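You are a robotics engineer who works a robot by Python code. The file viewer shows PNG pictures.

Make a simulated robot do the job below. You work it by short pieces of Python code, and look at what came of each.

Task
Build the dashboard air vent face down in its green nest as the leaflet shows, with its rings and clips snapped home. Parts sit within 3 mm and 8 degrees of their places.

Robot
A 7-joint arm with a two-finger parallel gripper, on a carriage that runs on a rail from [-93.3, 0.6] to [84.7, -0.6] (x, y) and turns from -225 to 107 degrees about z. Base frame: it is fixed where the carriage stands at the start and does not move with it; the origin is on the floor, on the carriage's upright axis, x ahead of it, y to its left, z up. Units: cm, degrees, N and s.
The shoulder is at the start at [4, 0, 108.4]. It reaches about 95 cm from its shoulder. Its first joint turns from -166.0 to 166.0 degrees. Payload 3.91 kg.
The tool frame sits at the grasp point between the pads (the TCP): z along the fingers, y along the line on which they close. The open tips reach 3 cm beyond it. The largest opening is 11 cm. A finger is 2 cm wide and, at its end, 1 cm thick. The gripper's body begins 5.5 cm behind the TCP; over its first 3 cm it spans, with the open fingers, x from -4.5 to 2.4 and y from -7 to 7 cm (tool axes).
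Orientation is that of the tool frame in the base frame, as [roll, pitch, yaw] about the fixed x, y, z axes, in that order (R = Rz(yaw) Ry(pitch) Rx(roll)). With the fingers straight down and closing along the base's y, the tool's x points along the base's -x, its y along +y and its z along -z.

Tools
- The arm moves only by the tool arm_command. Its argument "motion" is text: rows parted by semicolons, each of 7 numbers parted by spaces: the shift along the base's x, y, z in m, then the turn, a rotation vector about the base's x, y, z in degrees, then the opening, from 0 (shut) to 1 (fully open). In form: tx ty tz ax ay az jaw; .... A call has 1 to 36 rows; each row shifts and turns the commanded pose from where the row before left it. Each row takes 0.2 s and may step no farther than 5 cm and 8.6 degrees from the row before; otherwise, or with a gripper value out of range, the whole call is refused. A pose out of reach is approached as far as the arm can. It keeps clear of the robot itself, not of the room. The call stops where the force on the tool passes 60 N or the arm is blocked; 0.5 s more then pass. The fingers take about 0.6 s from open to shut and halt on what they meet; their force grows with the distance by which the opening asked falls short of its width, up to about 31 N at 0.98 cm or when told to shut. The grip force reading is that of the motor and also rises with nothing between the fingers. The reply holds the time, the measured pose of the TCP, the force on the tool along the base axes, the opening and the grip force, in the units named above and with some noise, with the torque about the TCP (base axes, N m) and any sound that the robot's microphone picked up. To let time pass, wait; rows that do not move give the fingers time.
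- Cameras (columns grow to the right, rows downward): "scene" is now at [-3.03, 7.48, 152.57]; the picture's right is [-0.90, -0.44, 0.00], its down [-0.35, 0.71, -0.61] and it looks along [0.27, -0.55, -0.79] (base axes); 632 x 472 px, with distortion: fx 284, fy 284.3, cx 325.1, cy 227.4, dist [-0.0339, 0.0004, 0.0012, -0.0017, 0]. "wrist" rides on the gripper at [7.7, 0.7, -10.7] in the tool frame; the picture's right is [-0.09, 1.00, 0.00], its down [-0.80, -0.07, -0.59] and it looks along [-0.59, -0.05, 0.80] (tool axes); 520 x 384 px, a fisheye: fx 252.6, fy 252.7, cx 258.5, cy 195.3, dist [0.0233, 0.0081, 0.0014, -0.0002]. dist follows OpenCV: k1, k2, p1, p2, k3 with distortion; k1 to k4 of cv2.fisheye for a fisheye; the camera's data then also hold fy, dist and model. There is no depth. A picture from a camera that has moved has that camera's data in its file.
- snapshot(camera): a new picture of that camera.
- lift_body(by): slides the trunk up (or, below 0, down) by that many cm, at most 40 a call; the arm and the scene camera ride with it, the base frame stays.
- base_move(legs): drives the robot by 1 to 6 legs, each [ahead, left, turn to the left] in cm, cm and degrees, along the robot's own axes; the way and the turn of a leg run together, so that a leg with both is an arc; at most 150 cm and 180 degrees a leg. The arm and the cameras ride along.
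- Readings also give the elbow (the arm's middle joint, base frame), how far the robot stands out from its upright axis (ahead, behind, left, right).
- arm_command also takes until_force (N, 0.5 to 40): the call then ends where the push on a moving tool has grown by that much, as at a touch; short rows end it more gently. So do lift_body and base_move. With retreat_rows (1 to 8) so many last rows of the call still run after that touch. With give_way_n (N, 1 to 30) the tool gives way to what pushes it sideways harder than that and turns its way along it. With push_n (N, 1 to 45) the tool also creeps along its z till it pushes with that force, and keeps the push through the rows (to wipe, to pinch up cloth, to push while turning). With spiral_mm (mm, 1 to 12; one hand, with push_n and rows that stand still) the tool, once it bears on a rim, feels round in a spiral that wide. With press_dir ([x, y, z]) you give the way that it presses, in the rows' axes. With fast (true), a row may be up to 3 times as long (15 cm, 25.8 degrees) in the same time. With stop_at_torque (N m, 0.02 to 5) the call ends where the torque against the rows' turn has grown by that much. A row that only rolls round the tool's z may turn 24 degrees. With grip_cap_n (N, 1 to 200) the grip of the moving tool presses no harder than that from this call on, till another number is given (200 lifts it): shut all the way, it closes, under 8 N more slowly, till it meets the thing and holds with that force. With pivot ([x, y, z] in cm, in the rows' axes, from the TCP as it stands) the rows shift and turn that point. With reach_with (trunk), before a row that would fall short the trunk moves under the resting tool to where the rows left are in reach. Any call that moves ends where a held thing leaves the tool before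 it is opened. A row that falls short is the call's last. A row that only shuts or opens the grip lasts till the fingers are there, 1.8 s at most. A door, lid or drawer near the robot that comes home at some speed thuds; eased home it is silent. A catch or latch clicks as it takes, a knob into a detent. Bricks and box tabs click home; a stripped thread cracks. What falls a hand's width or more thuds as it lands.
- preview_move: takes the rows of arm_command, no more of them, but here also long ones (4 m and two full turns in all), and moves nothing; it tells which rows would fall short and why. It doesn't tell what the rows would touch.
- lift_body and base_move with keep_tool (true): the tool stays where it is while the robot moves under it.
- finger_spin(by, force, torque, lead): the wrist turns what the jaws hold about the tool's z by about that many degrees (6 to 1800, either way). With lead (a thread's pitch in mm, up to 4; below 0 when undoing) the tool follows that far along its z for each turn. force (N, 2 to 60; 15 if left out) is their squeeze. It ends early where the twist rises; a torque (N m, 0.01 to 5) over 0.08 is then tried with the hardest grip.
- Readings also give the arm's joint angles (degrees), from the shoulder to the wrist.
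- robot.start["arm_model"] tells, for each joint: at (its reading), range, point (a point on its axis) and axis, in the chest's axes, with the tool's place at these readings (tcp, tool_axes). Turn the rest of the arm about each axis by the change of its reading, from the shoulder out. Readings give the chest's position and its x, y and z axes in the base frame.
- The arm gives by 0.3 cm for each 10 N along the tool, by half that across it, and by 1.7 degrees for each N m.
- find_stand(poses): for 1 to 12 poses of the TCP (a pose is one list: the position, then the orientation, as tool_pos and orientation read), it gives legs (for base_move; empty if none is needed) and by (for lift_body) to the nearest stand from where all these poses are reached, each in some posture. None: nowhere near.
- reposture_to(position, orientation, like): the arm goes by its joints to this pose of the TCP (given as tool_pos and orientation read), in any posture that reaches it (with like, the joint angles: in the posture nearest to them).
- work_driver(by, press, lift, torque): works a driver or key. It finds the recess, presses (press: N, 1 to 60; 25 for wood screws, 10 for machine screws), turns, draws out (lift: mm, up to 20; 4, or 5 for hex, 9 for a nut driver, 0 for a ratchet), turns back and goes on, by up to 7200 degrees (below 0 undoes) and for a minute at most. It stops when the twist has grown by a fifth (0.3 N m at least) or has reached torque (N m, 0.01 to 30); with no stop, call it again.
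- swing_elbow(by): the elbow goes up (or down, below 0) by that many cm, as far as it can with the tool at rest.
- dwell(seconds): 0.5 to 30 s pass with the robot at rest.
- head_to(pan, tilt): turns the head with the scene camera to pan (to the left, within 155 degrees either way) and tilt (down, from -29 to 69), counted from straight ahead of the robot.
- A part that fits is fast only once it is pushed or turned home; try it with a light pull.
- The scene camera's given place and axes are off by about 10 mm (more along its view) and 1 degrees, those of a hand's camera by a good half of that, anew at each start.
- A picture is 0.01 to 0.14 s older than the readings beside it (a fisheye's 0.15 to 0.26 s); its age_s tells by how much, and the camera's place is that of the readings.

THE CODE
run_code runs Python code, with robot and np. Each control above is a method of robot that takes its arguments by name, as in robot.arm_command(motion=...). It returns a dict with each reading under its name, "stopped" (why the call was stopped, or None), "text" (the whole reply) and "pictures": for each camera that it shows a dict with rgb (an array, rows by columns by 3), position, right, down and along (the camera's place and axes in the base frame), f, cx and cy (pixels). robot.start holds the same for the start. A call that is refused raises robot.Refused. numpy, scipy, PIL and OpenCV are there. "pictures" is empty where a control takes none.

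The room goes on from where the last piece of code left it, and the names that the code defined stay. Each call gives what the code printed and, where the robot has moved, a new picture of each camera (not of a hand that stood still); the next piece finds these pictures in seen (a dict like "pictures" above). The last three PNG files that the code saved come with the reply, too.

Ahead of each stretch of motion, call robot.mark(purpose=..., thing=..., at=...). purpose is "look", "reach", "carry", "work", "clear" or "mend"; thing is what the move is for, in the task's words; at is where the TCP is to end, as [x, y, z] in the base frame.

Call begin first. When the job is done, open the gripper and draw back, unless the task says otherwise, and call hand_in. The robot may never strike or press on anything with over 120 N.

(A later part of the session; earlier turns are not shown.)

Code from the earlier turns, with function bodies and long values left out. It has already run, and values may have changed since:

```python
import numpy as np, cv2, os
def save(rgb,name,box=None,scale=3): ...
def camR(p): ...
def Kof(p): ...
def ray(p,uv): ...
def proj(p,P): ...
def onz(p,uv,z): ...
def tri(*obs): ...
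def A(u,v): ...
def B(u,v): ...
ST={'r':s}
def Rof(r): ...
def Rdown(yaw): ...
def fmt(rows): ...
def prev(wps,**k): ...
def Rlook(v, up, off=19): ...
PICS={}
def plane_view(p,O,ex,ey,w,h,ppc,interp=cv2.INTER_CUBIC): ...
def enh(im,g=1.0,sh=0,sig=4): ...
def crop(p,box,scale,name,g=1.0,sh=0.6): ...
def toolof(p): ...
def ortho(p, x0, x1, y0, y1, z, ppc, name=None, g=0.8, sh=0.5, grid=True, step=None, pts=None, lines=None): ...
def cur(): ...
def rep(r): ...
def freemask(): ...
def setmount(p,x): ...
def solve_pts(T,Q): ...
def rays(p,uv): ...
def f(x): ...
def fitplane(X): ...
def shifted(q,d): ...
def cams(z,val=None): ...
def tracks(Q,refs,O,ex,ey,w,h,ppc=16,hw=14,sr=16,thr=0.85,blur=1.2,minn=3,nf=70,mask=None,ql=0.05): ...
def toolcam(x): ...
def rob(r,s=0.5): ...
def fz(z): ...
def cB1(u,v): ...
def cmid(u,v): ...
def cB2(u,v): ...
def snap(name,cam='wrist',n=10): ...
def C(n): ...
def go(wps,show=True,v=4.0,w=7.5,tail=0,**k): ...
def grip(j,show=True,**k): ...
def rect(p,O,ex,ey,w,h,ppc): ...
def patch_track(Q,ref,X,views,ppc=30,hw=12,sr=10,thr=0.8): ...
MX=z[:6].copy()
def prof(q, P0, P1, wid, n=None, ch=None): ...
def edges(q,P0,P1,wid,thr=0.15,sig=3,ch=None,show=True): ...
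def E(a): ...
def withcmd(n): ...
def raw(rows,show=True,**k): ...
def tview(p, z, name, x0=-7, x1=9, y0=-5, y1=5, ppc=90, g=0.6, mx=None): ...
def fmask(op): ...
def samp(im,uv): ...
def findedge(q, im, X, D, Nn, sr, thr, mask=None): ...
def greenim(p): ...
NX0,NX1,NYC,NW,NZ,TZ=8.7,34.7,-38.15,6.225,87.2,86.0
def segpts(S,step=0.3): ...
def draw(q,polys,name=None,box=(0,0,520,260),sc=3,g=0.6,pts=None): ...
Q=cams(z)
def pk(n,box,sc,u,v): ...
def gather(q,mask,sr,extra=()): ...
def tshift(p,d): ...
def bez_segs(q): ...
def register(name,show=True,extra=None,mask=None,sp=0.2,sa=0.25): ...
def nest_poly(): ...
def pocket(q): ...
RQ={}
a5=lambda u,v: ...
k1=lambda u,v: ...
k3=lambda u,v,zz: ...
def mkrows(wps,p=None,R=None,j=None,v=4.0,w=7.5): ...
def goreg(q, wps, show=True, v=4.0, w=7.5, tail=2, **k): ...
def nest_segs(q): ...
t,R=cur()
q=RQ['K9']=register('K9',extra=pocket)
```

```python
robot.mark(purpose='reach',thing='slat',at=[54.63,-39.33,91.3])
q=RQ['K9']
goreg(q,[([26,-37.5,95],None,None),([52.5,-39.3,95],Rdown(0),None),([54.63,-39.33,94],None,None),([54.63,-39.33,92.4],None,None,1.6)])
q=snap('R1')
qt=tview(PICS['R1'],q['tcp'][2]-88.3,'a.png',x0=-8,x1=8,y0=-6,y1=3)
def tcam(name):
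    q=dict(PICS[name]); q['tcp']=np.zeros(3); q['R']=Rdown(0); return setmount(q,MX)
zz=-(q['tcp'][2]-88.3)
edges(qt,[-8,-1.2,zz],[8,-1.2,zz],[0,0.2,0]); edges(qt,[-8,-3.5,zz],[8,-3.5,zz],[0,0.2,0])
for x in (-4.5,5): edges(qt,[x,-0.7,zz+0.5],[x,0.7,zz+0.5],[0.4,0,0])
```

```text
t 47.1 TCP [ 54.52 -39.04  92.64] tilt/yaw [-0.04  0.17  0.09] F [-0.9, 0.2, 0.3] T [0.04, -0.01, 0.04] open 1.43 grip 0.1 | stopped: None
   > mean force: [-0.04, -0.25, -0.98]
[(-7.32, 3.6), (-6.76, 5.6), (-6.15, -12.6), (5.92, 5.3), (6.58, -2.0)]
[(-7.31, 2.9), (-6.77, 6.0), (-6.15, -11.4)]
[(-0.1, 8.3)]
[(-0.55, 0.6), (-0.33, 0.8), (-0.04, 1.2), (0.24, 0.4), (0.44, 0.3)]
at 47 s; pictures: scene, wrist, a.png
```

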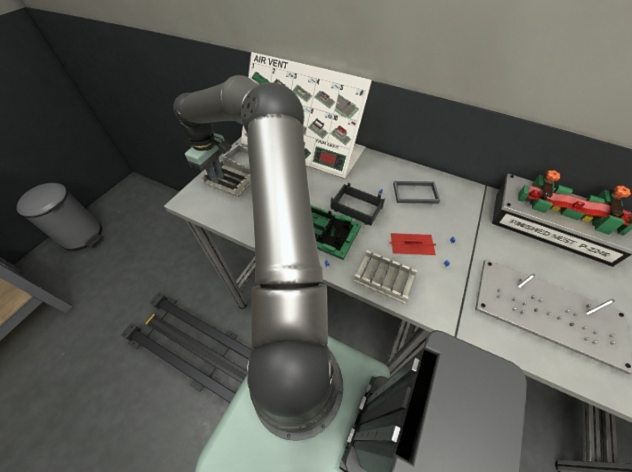

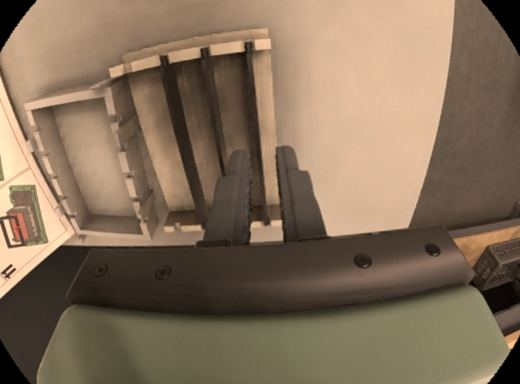

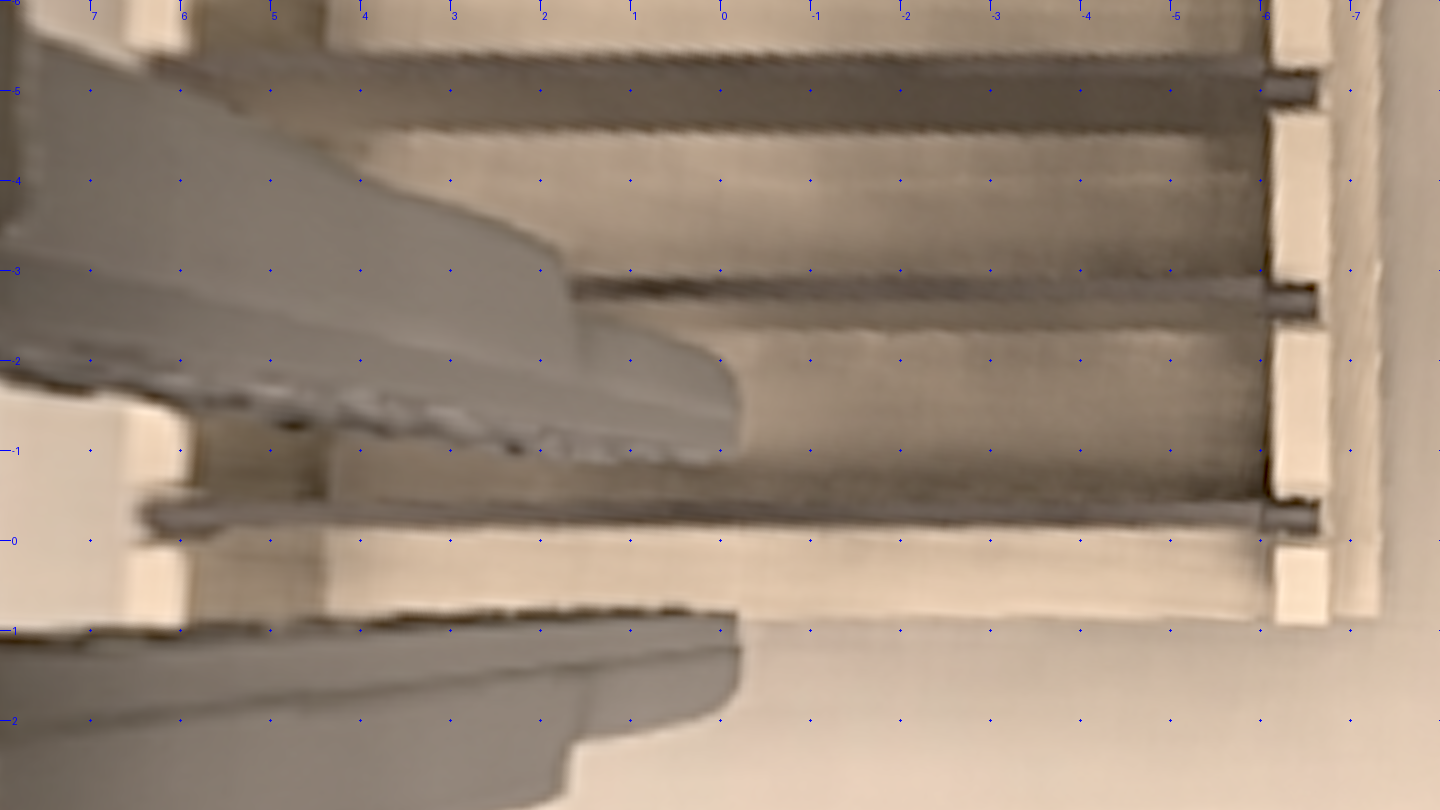

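```python
def ends(name,zt,show=True):
    qt=tcam(name); return qt
def pick(d,drop,first=0.3,step=0.55,f=4):
    n=max(1,int(np.ceil((drop-first)/step)))
    r=raw([[d[0],d[1],-first,0,0,d[2] if len(d)>2 else 0]]+[[0,0,-(drop-first)/n]]*n,until_force=f)
    if r['stopped']: return None
    return grip(0)
r=pick([-0.13,-0.27],1.36)
if r and 0.08<r['opening']<0.5:
    snap('R2'); tview(PICS['R2'],3.1,'b.png',x0=-8,x1=8,y0=-4,y1=3)
    robot.mark(purpose='carry',thing='slat',at=[22.7,-39.05,91.9])
    t,R=cur()
    go([(t+[0,0,1.6],None,None,1.6),(t+[-1.5,0,4.2],None,None,3.2),([25,-39.05,95.4],Rdown(0),None),([22.7,-39.05,94.6],None,None),([22.7,-39.05,93.2],None,None,1.5)],tail=2)
    snap('R3'); q=RQ['R3']=register('R3',extra=pocket)
    ortho(q,14,31,-43.5,-32.8,89.05,85,'a.png',g=0.5,step=1)
```

```text
t 48.2 TCP [ 54.4  -39.47  90.97] tilt/yaw [-0.03  0.11  0.12] F [-0.3, 0.3, 0.3] T [0.0, 0.02, 0.01] open 1.43 grip 0.0 | stopped: None
t 48.8 TCP [ 54.46 -39.44  91.11] tilt/yaw [ 0.04  0.08 -0.04] F [0.3, 2.8, 0.3] T [0.08, 0.03, -0.07] open 0.13 grip 31.2 | stopped: None
   > mean force: [-0.21, 1.42, 0.32]
t 51.5 TCP [ 22.69 -38.99  93.07] tilt/yaw [-0.01  0.01  0.05] F [0.3, -0.2, -0.7] T [-0.04, 0.01, 0.02] open 0.13 grip 31.3 | stopped: None
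   > mean force: [-0.28, -0.2, -0.55]
R3 n 82 d [ 0.03 -0.04  0.14 -0.    0.04 -0.09] rms 0.10 sd [0.06 0.04 0.02 0.25 0.19 0.11] TCP [ 22.72 -39.03  93.21]
at 52 s; pictures: scene, wrist, b.png, a.png
```

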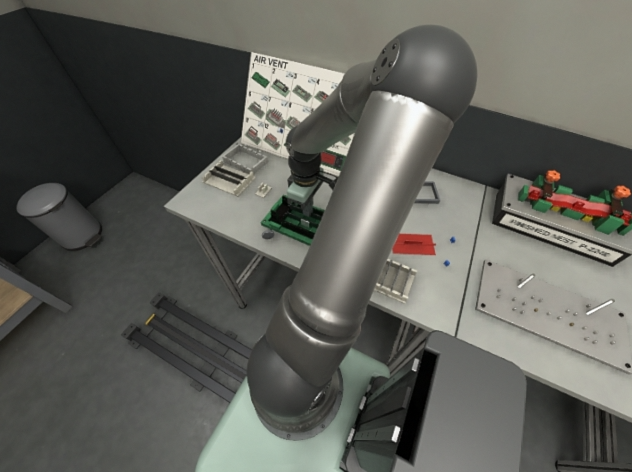

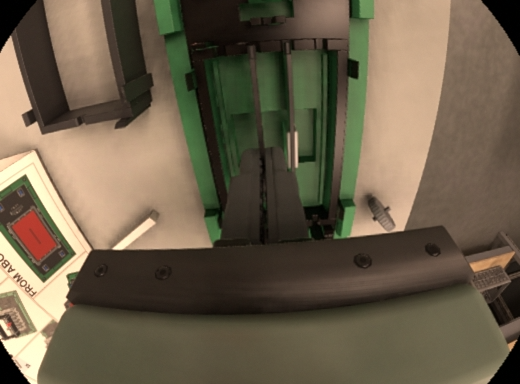

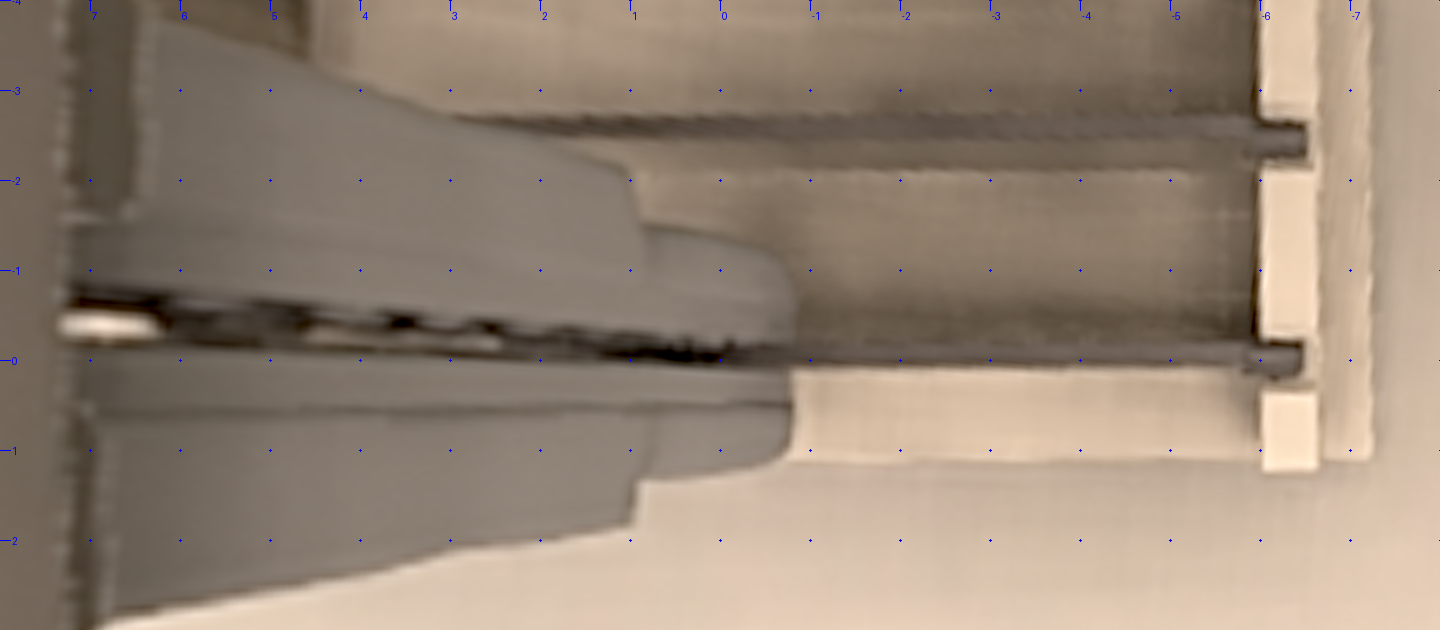

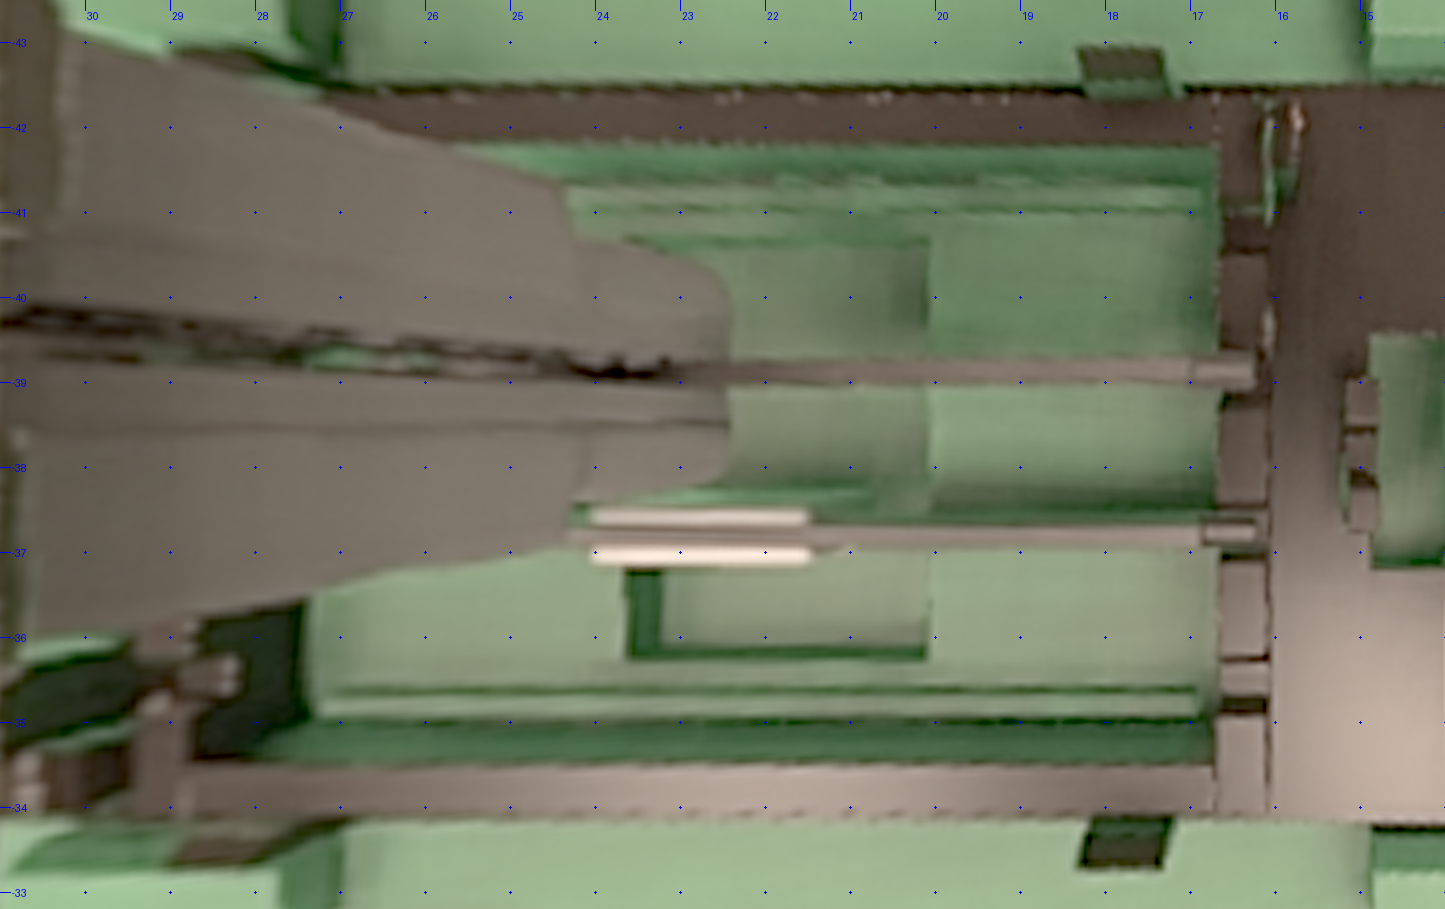

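```python
def lower(d,drop,first=0.25,step=0.3,f=3):
    n=max(1,int(np.ceil((drop-first)/step)))
    r=raw([[d[0],d[1],-first,0,0,d[2] if len(d)>2 else 0]]+[[0,0,-(drop-first)/n]]*n+[[0,0,0]]*2,until_force=f,retreat_rows=2)
    return r
r=lower([0.05,0.05],1.75)
snap('R4'); q=RQ['R4']=register('R4',extra=pocket)
ortho(q,14,31,-43.5,-32.8,89.05,85,'a.png',g=0.5,step=1)
```

```text
t 53.2 TCP [ 22.73 -38.9   92.52] tilt/yaw [-0.08  0.11  0.1 ] F [0.0, 0.2, 0.4] T [-0.01, 0.01, 0.02] open 0.13 grip 30.5 | stopped: None
   > mean force: [-0.25, 0.07, -0.17]
   > a touch in row 4; it went on from row 7
R4 n 82 d [ 0.17 -0.15  0.11 -0.02  0.04 -0.21] rms 0.08 sd [0.06 0.03 0.02 0.25 0.18 0.1 ] TCP [ 22.9  -39.05  92.63]
at 53 s; pictures: scene, wrist, a.png
```

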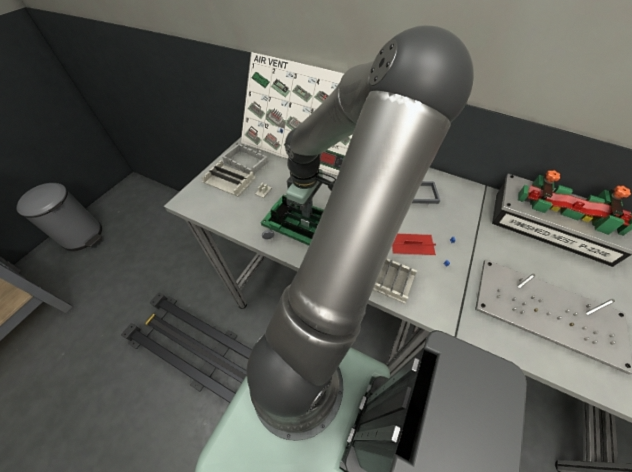

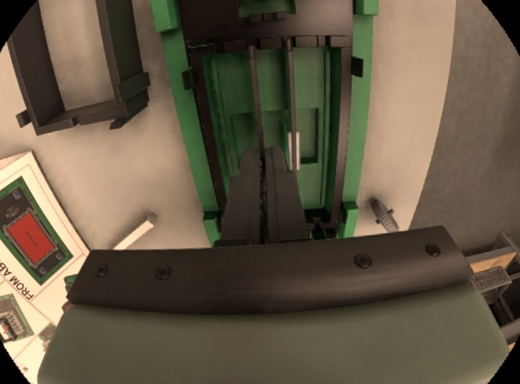

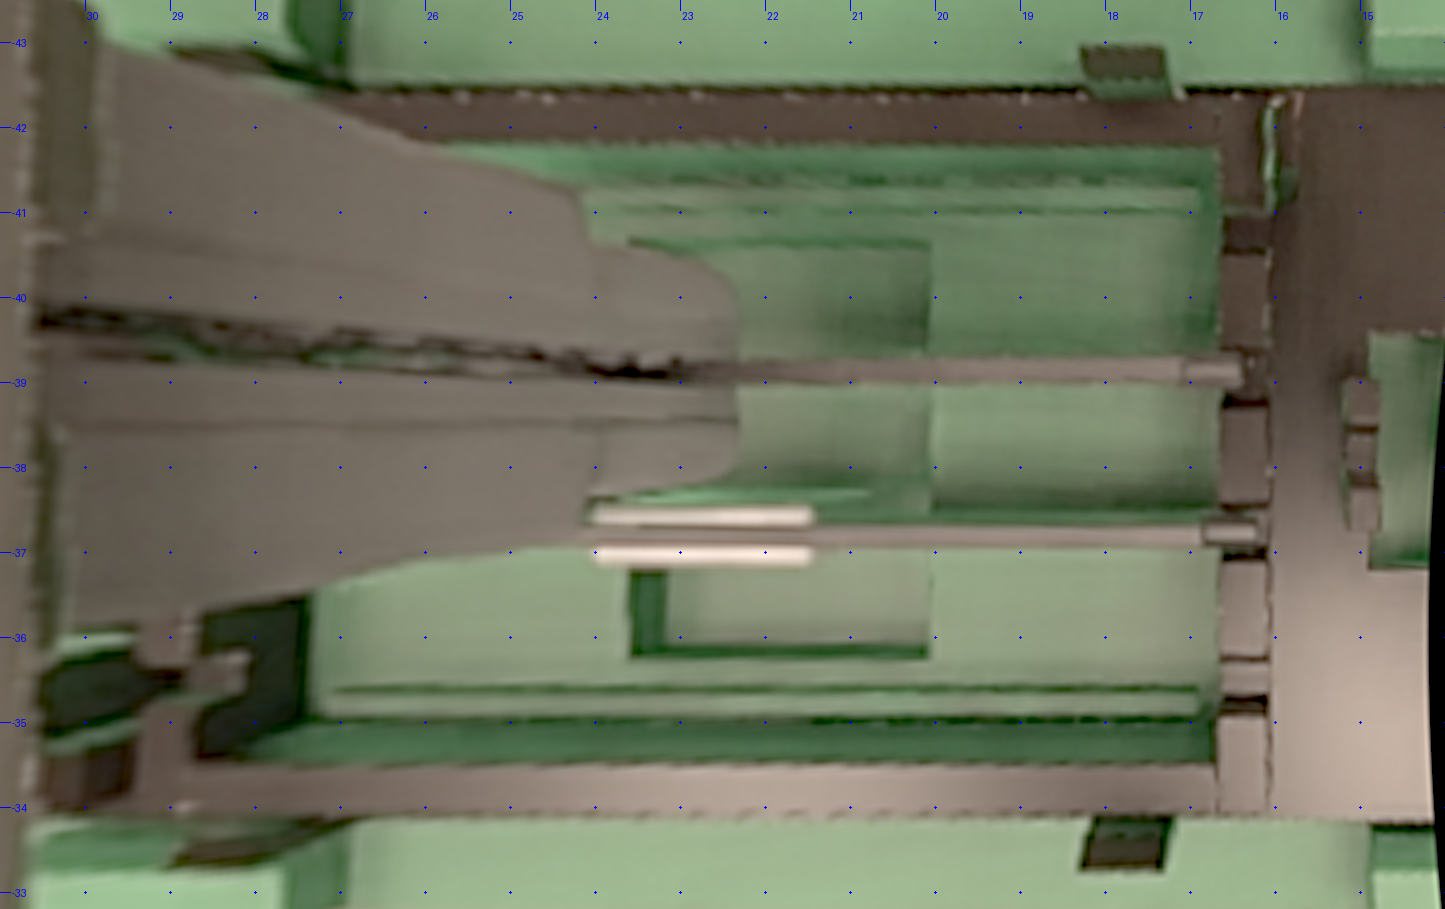

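```python
r=raw([[-0.17,0.03,0.05],[0,0,0],[0,0,-0.3],[0,0,-0.3],[0,0,-0.3],[0,0,-0.25],[0,0,0],[0,0,0]],until_force=3,retreat_rows=2)
snap('R5'); q=RQ['R5']=register('R5',extra=pocket)
ortho(q,14,31,-43.5,-32.8,89.05,85,'a.png',g=0.5,step=1)
```

```text
t 55.4 TCP [ 22.57 -39.02  91.69] tilt/yaw [-0.09  0.12 -0.  ] F [-0.7, -0.2, 0.4] T [0.0, -0.01, 0.0] open 0.13 grip 31.6 | stopped: None
   > mean force: [-0.48, -0.56, -0.09]
   > a touch in row 7; it went on from row 8
R5 n 82 d [ 0.09 -0.04 -0.05 -0.01  0.06 -0.1 ] rms 0.08 sd [0.05 0.03 0.02 0.25 0.18 0.1 ] TCP [ 22.66 -39.06  91.63]
at 55 s; pictures: scene, wrist, a.png
```

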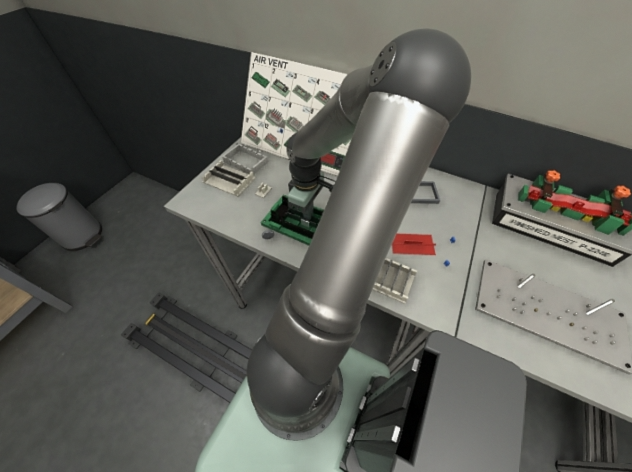

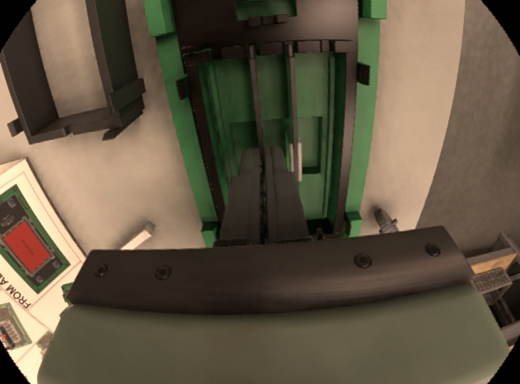

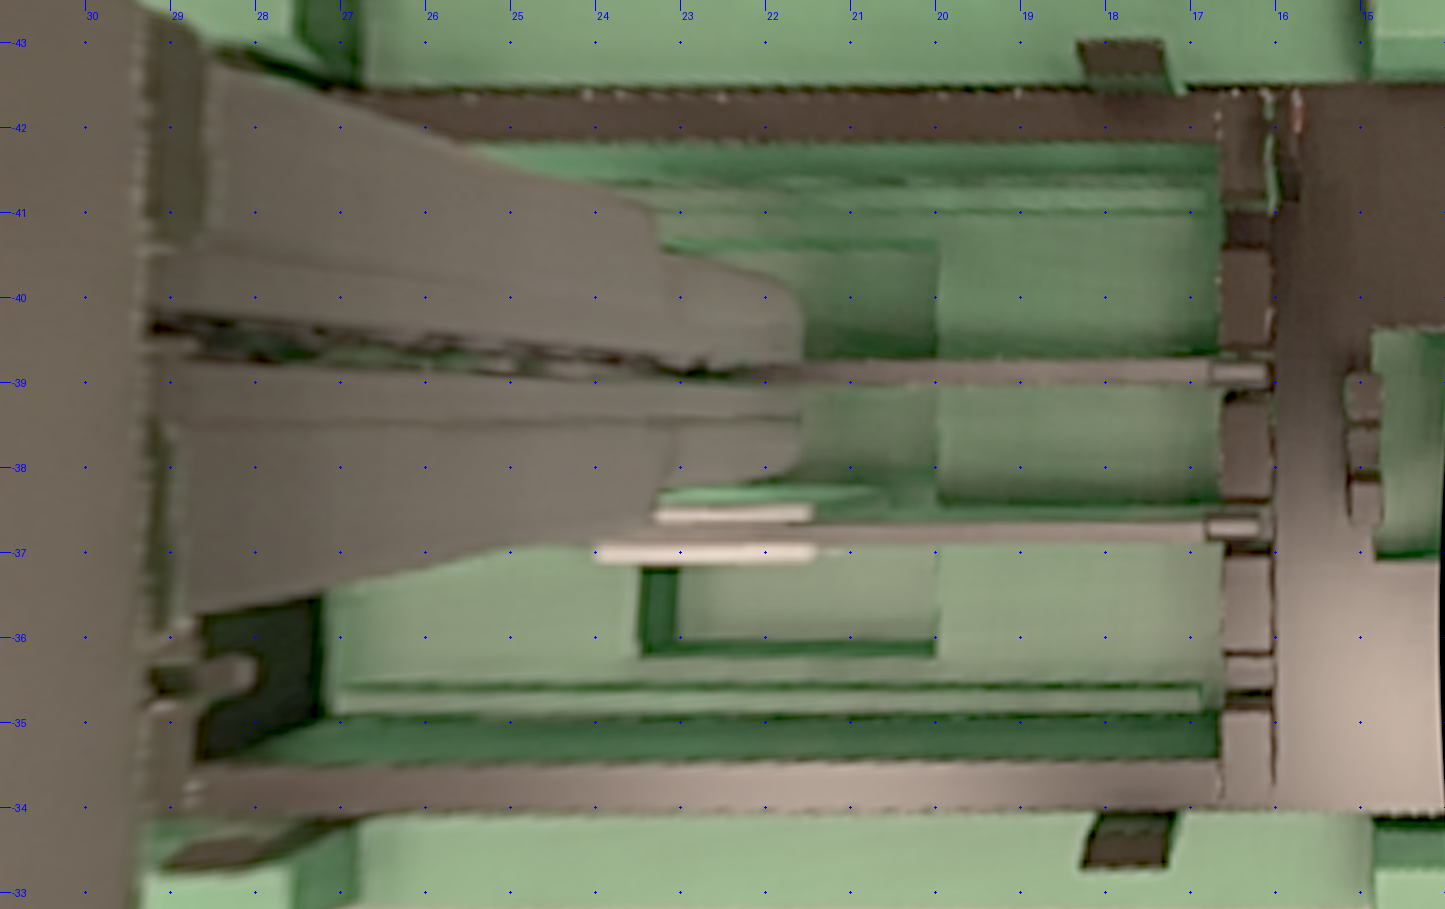

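```python
def release(op,thing,up=2.2):
    t,R=cur(); robot.mark(purpose='clear',thing=thing,at=list(t+[0,0,up]))
    grip(op/11,show=False)
def to_rack(y,name):
    t,R=cur(); robot.mark(purpose='reach',thing='slat',at=[54.5,y,91.3])
    go([(t+[0,0,1.3],None,None,1.3),(t+[1,0,3.2],None,1.4/11),([52.5,y,95],Rdown(0),None),([54.5,y,94],None,None),([54.5,y,92.25],None,None,1.0)],tail=2)
    q=snap(name); zz=-(q['tcp'][2]-88.3)
    qt=tview(PICS[name],-zz,'a.png',x0=-8,x1=8,y0=-4,y1=4)
    edges(qt,[-8,-1.0,zz],[8,-1.0,zz],[0,0.15,0]); edges(qt,[-6.45,-1,zz],[-6.45,1,zz],[0.1,0,0]); print('plane at tool z',-zz)
release(0.6,'slat'); to_rack(-41.85,'R6')
```

```text
t 59.1 TCP [ 54.51 -41.85  92.25] tilt/yaw [-0.09  0.1   0.07] F [0.1, -0.4, -0.9] T [-0.01, -0.02, 0.01] open 1.39 grip 0.1 | stopped: None
   > mean force: [0.03, 0.29, -0.12]
[(-7.35, 4.5), (-6.79, 5.9), (-6.2, -13.1), (5.9, 6.6), (6.5, -2.2)]
[(-0.23, -10.8), (-0.07, 2.9), (0.05, -1.7), (0.33, 9.1)]
plane at tool z 3.9480689505902262
at 59 s; pictures: scene, wrist, a.png
```

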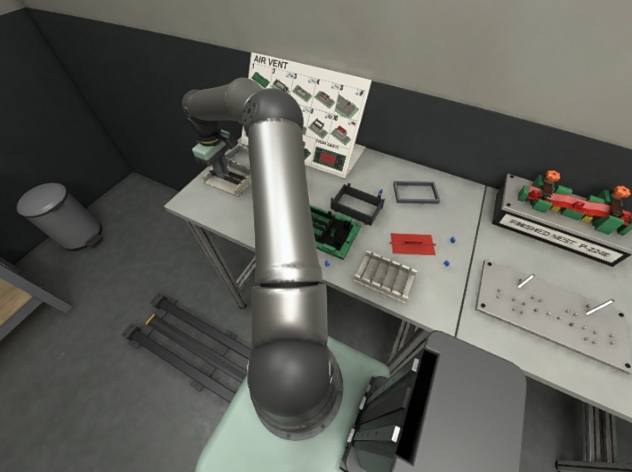

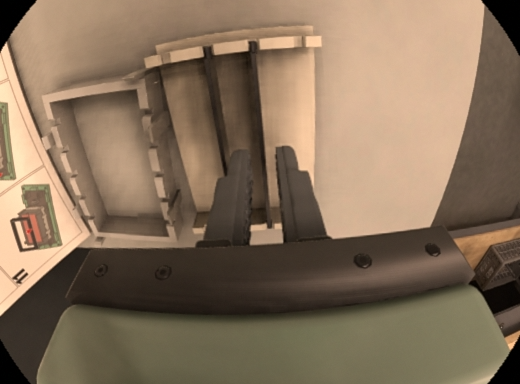

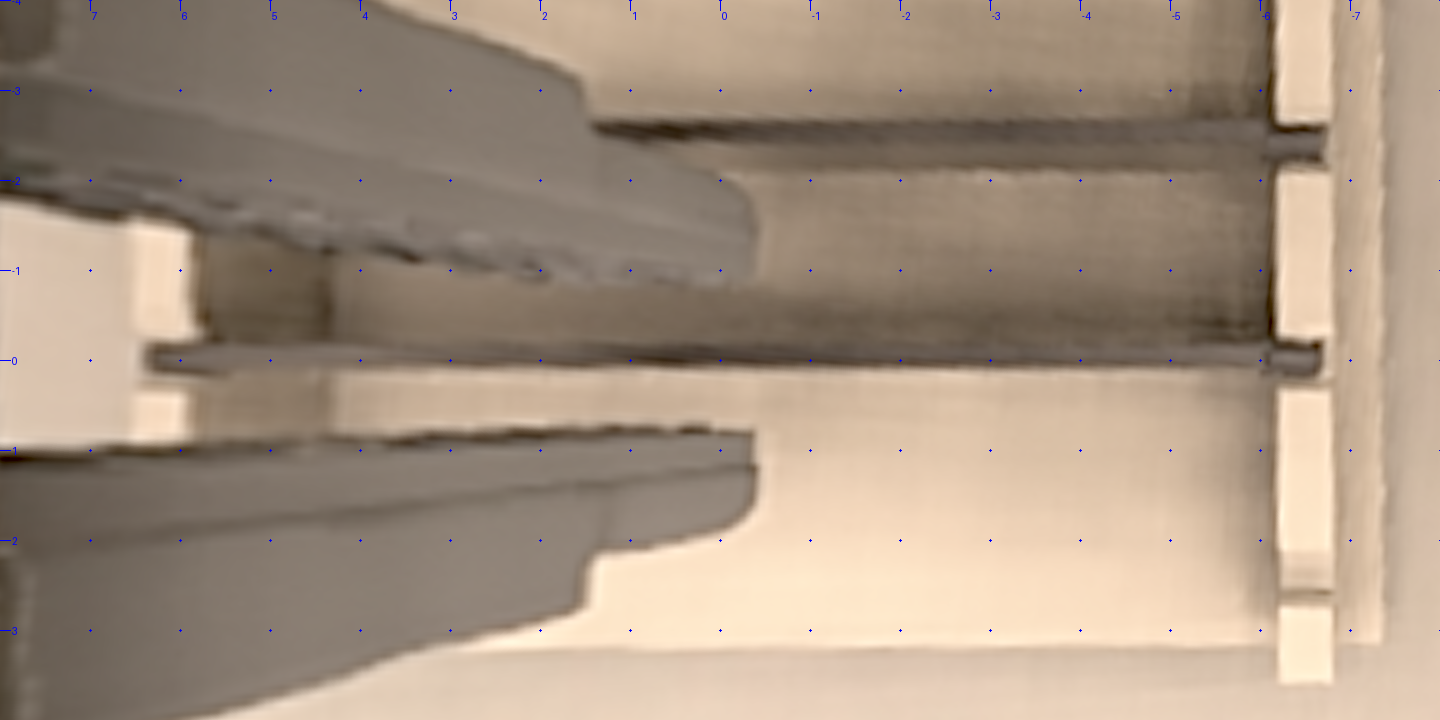

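```python
def to_slot(y,name,x=22.72):
    robot.mark(purpose='carry',thing='slat',at=[x,y,92.0])
    t,R=cur()
    go([(t+[0,0,1.6],None,None,1.6),(t+[-1.5,0,4.2],None,None,3.2),([25,y,95.4],Rdown(0),None),([x,y,94.6],None,None),([x,y,93.4],None,None,0.7)],tail=2)
    snap(name); q=RQ[name]=register(name,extra=pocket)
    ortho(q,14,31,-43.5,-32.8,89.05,85,'a.png',g=0.5,step=1)
r=pick([-0.1,0.0],0.92,step=0.35)
if r and 0.08<r['opening']<0.5:
    snap('R7'); qt=tview(PICS['R7'],3.1,'b.png',x0=-8,x1=8,y0=-4,y1=4); edges(qt,[-6.3,-4,-3.1],[-6.3,4,-3.1],[0.1,0,0])
    to_slot(-40.83,'R8')
```

```text
t 60.2 TCP [ 54.34 -41.83  91.28] tilt/yaw [-0.07  0.12  0.14] F [0.2, -0.2, 0.4] T [-0.03, 0.01, 0.01] open 1.39 grip 0.0 | stopped: None
t 60.8 TCP [ 54.35 -41.81  91.27] tilt/yaw [-0.02  0.13  0.05] F [-0.1, 0.9, -0.7] T [0.02, -0.03, -0.08] open 0.16 grip 31.5 | stopped: None
   > mean force: [-0.36, 0.68, 0.15]
[(-2.83, -3.2), (-2.64, -9.4), (-2.5, 2.7), (-2.08, 8.0), (-0.24, -12.7), (-0.11, 3.0), (0.2, 5.1), (0.36, 9.7), (2.55, -5.7), (2.66, 4.5), (2.79, 6.6), (3.62, -4.7)]
t 63.7 TCP [ 22.71 -40.92  93.45] tilt/yaw [-0.04  0.07  0.14] F [0.5, 0.9, 0.0] T [-0.02, 0.0, 0.0] open 0.16 grip 31.3 | stopped: None
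   > mean force: [-0.02, -0.15, -0.38]
R8 n 80 d [ 0.21 -0.08 -0.06 -0.03  0.   -0.22] rms 0.12 sd [0.04 0.04 0.03 0.24 0.2  0.12] TCP [ 22.92 -41.    93.39]
at 64 s; pictures: scene, wrist, b.png, a.png
```

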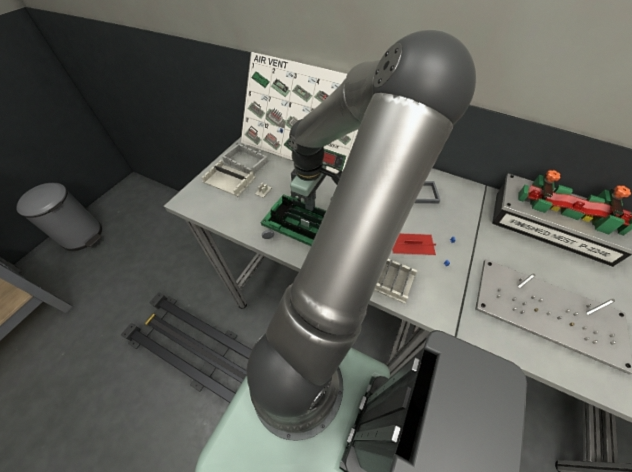

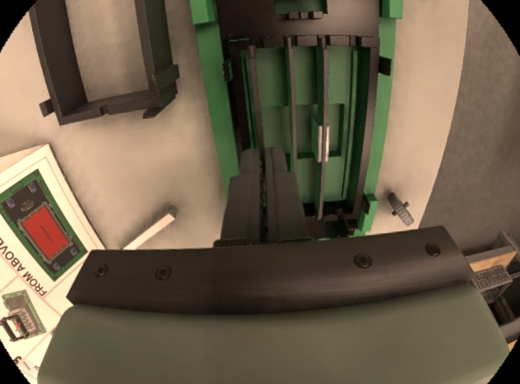

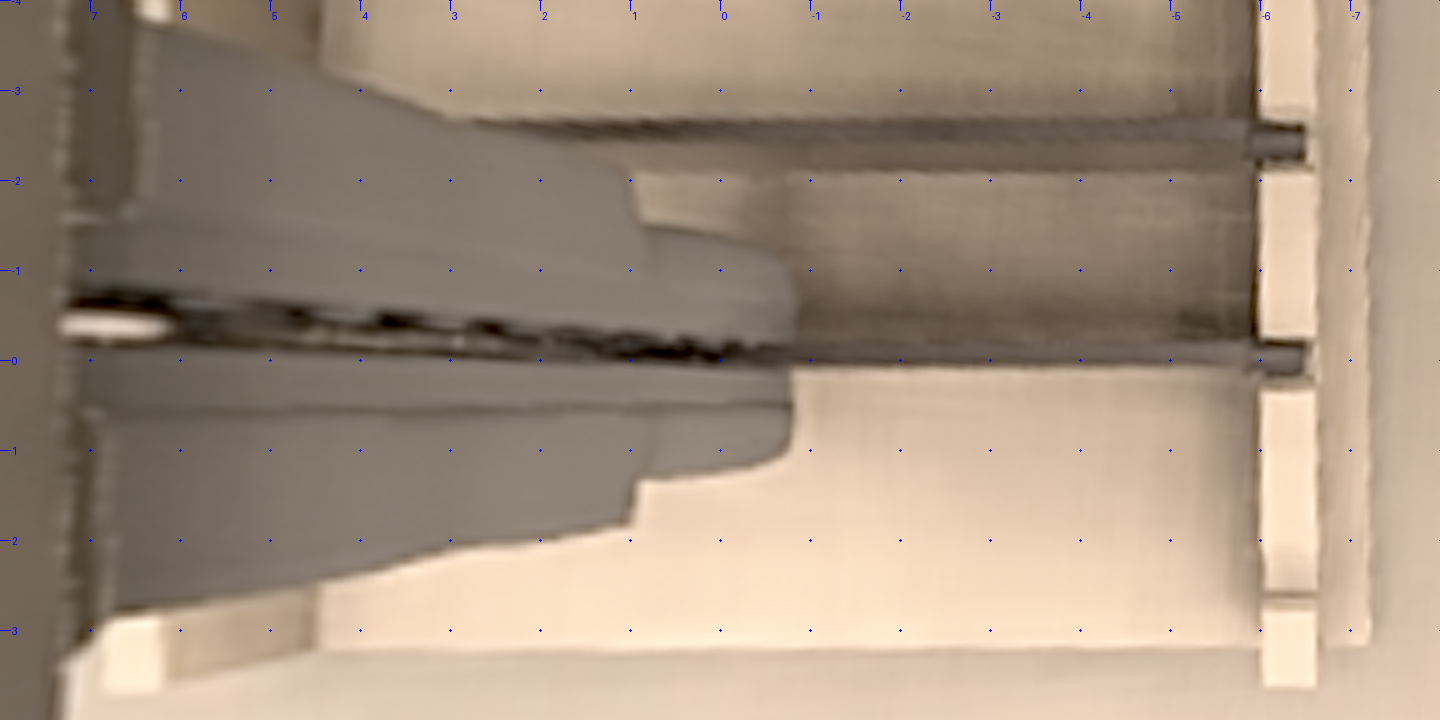

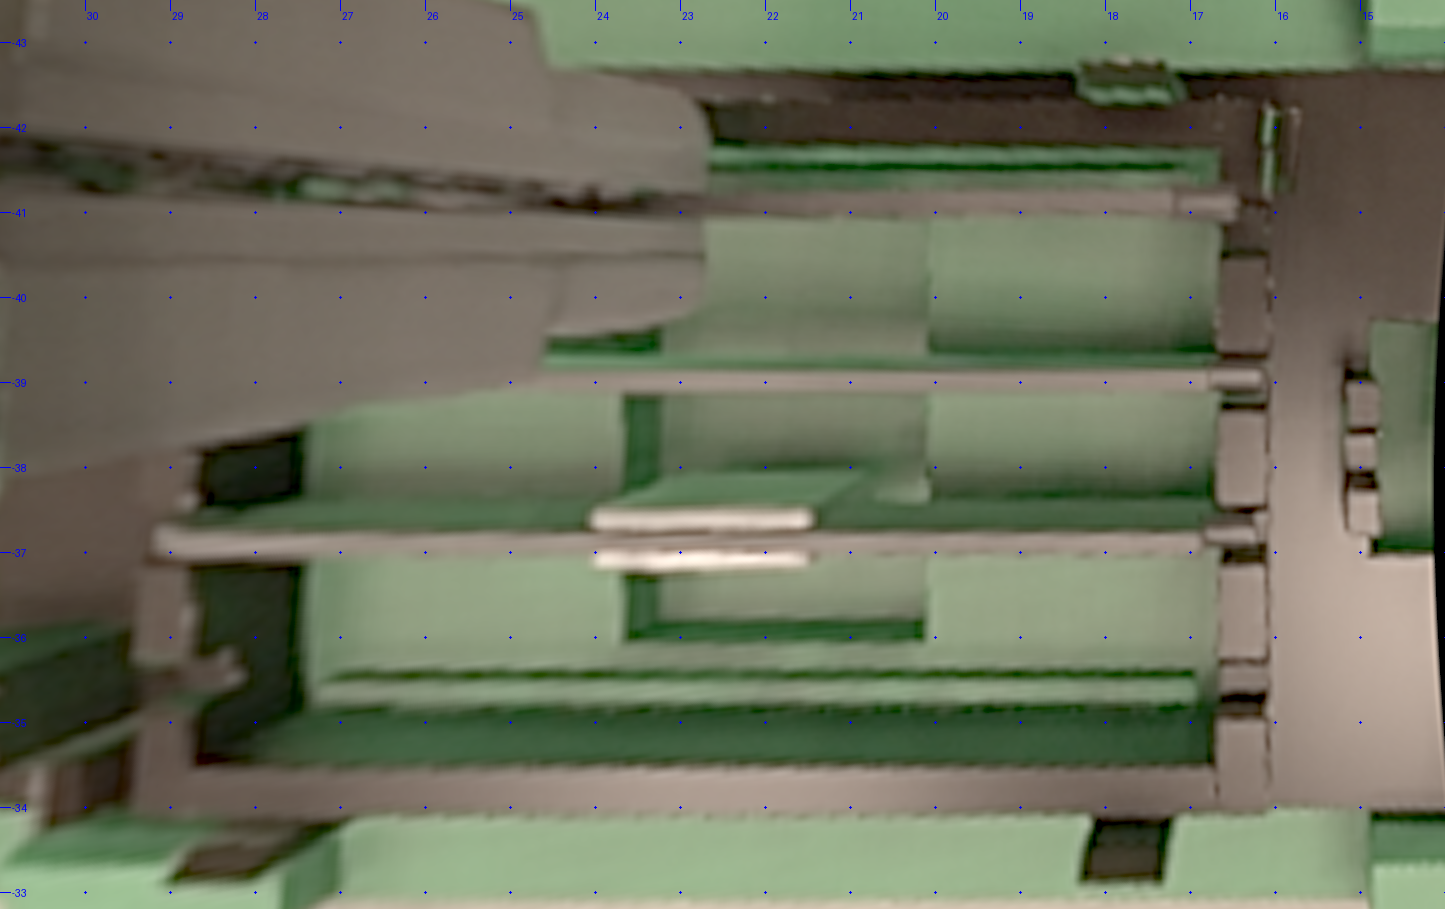

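```python
NPIC=[0]
def look(reg=True,**k):
    NPIC[0]+=1; n='p%d'%NPIC[0]; q=snap(n,n=6)
    if reg: q=register(n,extra=k.pop('extra',ST.get('extra',pocket)),**k)
    RQ[n]=q; q['name']=n; ST['q']=q
    return q
def settle(q,T,dz,tol=0.07,nmax=2):
    # bring the registered TCP over T (x,y), sinking dz with each try
    for i in range(nmax):
        e=np.array(T[:2])-q['tcp'][:2]
        if np.abs(e).max()<=tol: break
        raw([[e[0],e[1],-dz[i]],[0,0,0],[0,0,0]],show=False); q=look()
    return q
T=[22.68,-40.79]
q=settle(RQ['R8'],T,[0.15,0.0],nmax=1)
e=np.array(T)-q['tcp'][:2]; print(e)
r=lower(e*(abs(e)>0.05),q['tcp'][2]-91.75)
q=look(); ortho(q,14,31,-43.5,-32.8,89.05,85,'a.png',g=0.5,step=1)
```

```text
p1 n 79 d [ 0.12 -0.1  -0.04 -0.02  0.04 -0.23] rms 0.11 sd [0.05 0.04 0.03 0.24 0.2  0.12] TCP [ 22.71 -40.79  93.33]
[-0.03 -0.  ]
t 66.0 TCP [ 22.58 -40.64  92.9 ] tilt/yaw [-0.01  0.12  0.06] F [0.2, -0.2, -0.3] T [0.0, -0.02, -0.01] open 0.16 grip 31.0 | stopped: None
   > mean force: [-0.22, -0.09, -0.07]
   > a touch in row 3; it went on from row 7
p2 n 78 d [ 0.21 -0.12 -0.02 -0.04 -0.01 -0.17] rms 0.10 sd [0.05 0.03 0.03 0.24 0.2  0.12] TCP [ 22.79 -40.76  92.88]
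at 66 s; pictures: scene, wrist, a.png
```

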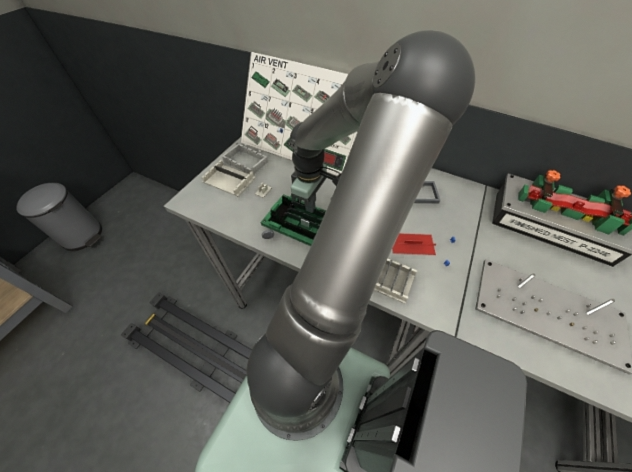

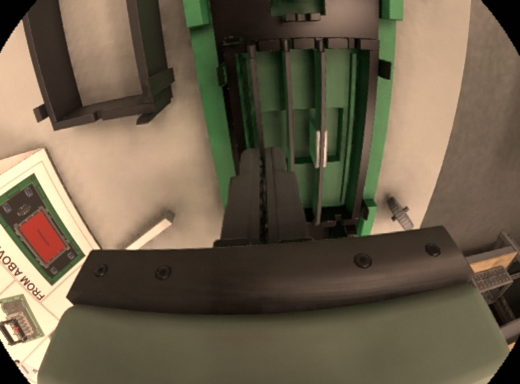

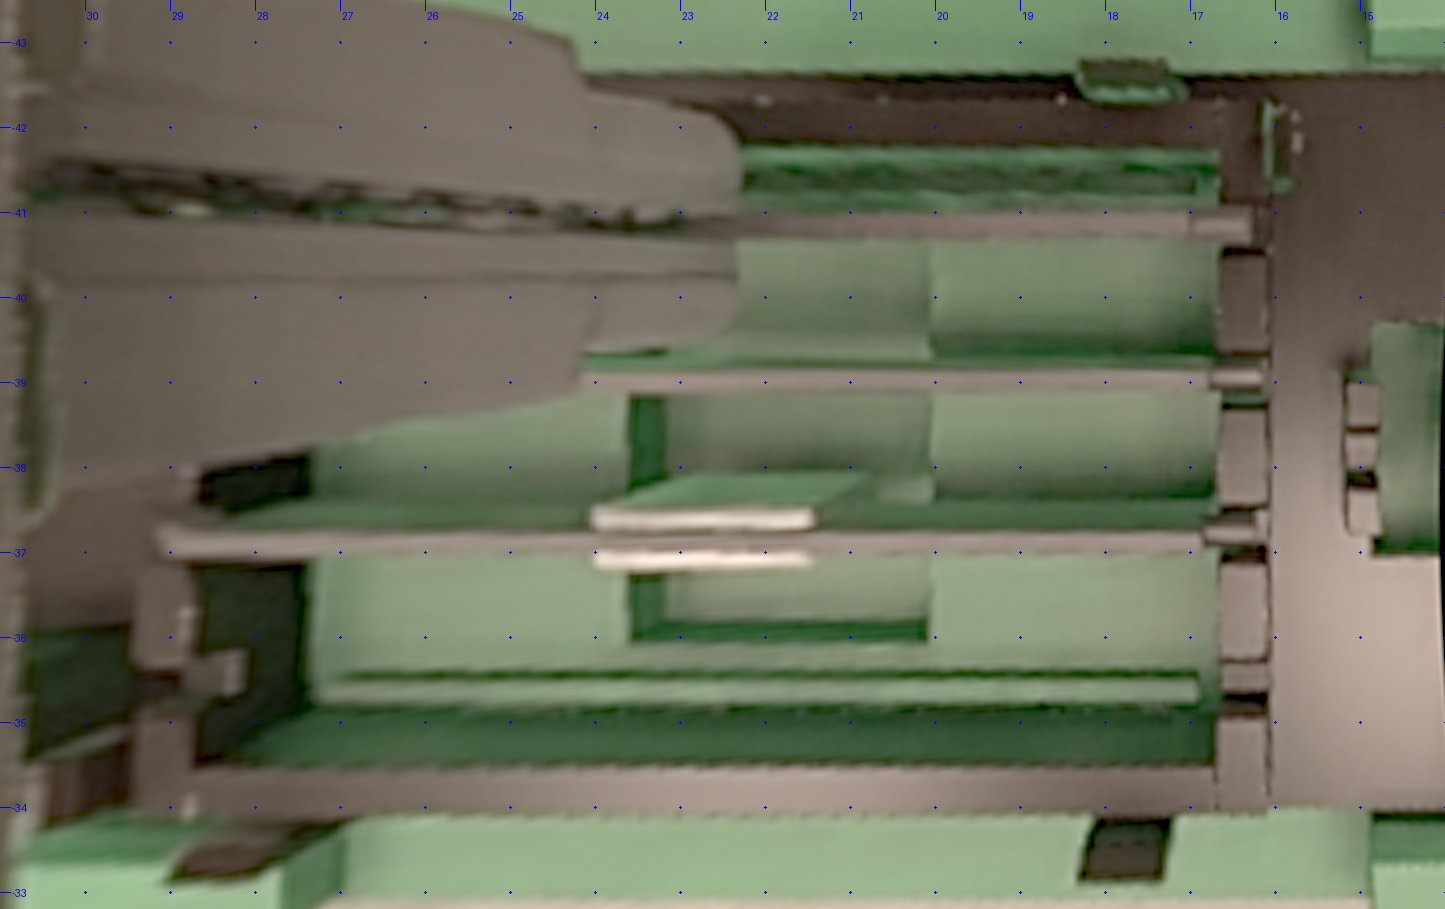

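```python
r=raw([[-0.15,-0.02,0.05],[0,0,0],[0,0,-0.3],[0,0,-0.3],[0,0,-0.3],[0,0,-0.25],[0,0,0],[0,0,0]],until_force=3,retreat_rows=2)
q=look(); ortho(q,14,31,-43.5,-32.8,89.05,85,'a.png',g=0.5,step=1)
```

```text
t 68.1 TCP [ 22.23 -40.83  92.24] tilt/yaw [-0.13  0.09  0.11] F [0.2, 0.7, 0.0] T [0.01, 0.0, -0.01] open 0.16 grip 30.9 | stopped: None
   > mean force: [-0.15, -0.18, 0.41]
   > a touch in row 7; it went on from row 8
p3 n 77 d [ 0.23  0.04 -0.02  0.    0.01 -0.22] rms 0.10 sd [0.05 0.03 0.03 0.25 0.2  0.12] TCP [ 22.47 -40.79  92.22]
at 68 s; pictures: scene, wrist, a.png
```

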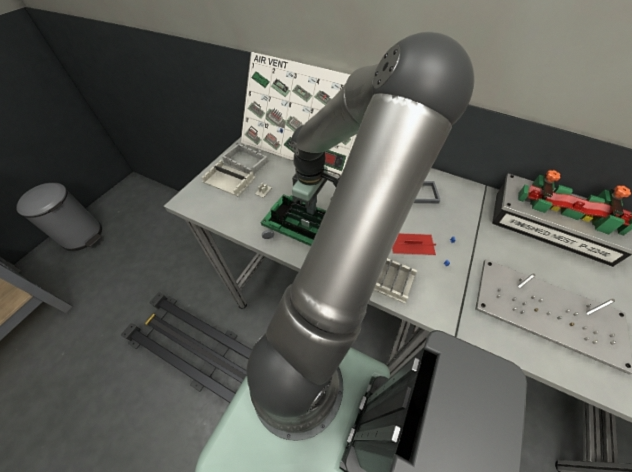

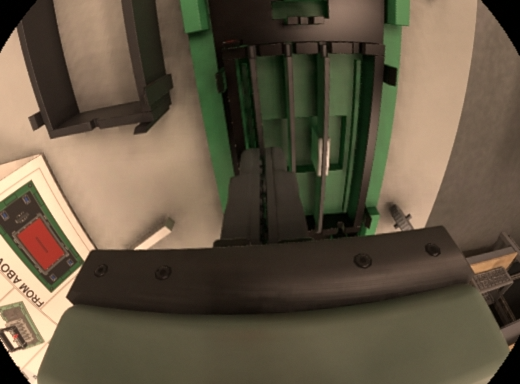

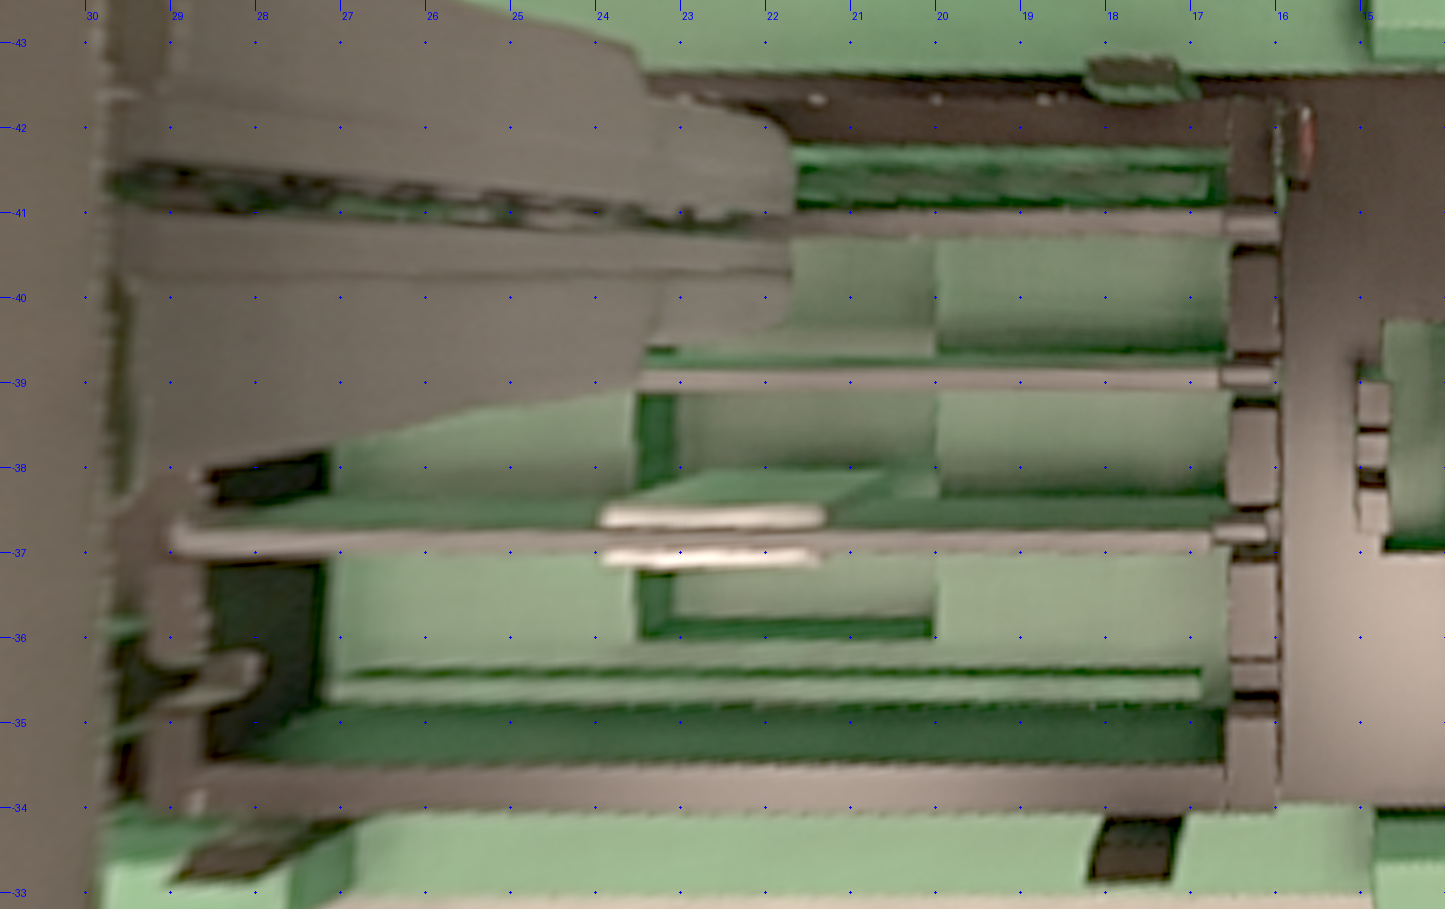

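```python
release(0.7,'slat')
t,R=cur(); go([(t+[0,0,1.8],None,None,1.0)],tail=2)
q=look(); ortho(q,14,31,-43.5,-32.8,89.05,85,'a.png',g=0.5,step=1)
```

```text
t 69.6 TCP [ 22.25 -40.55  94.05] tilt/yaw [-0.09  0.04  0.06] F [-0.1, 0.8, -0.3] T [0.02, 0.0, 0.01] open 0.68 grip 0.0 | stopped: None
   > mean force: [-0.02, -0.22, 0.42]
p4 n 73 d [ 0.08 -0.23 -0.02 -0.06  0.05 -0.22] rms 0.08 sd [0.06 0.04 0.03 0.24 0.21 0.13] TCP [ 22.33 -40.77  94.02]
at 70 s; pictures: scene, wrist, a.png
```

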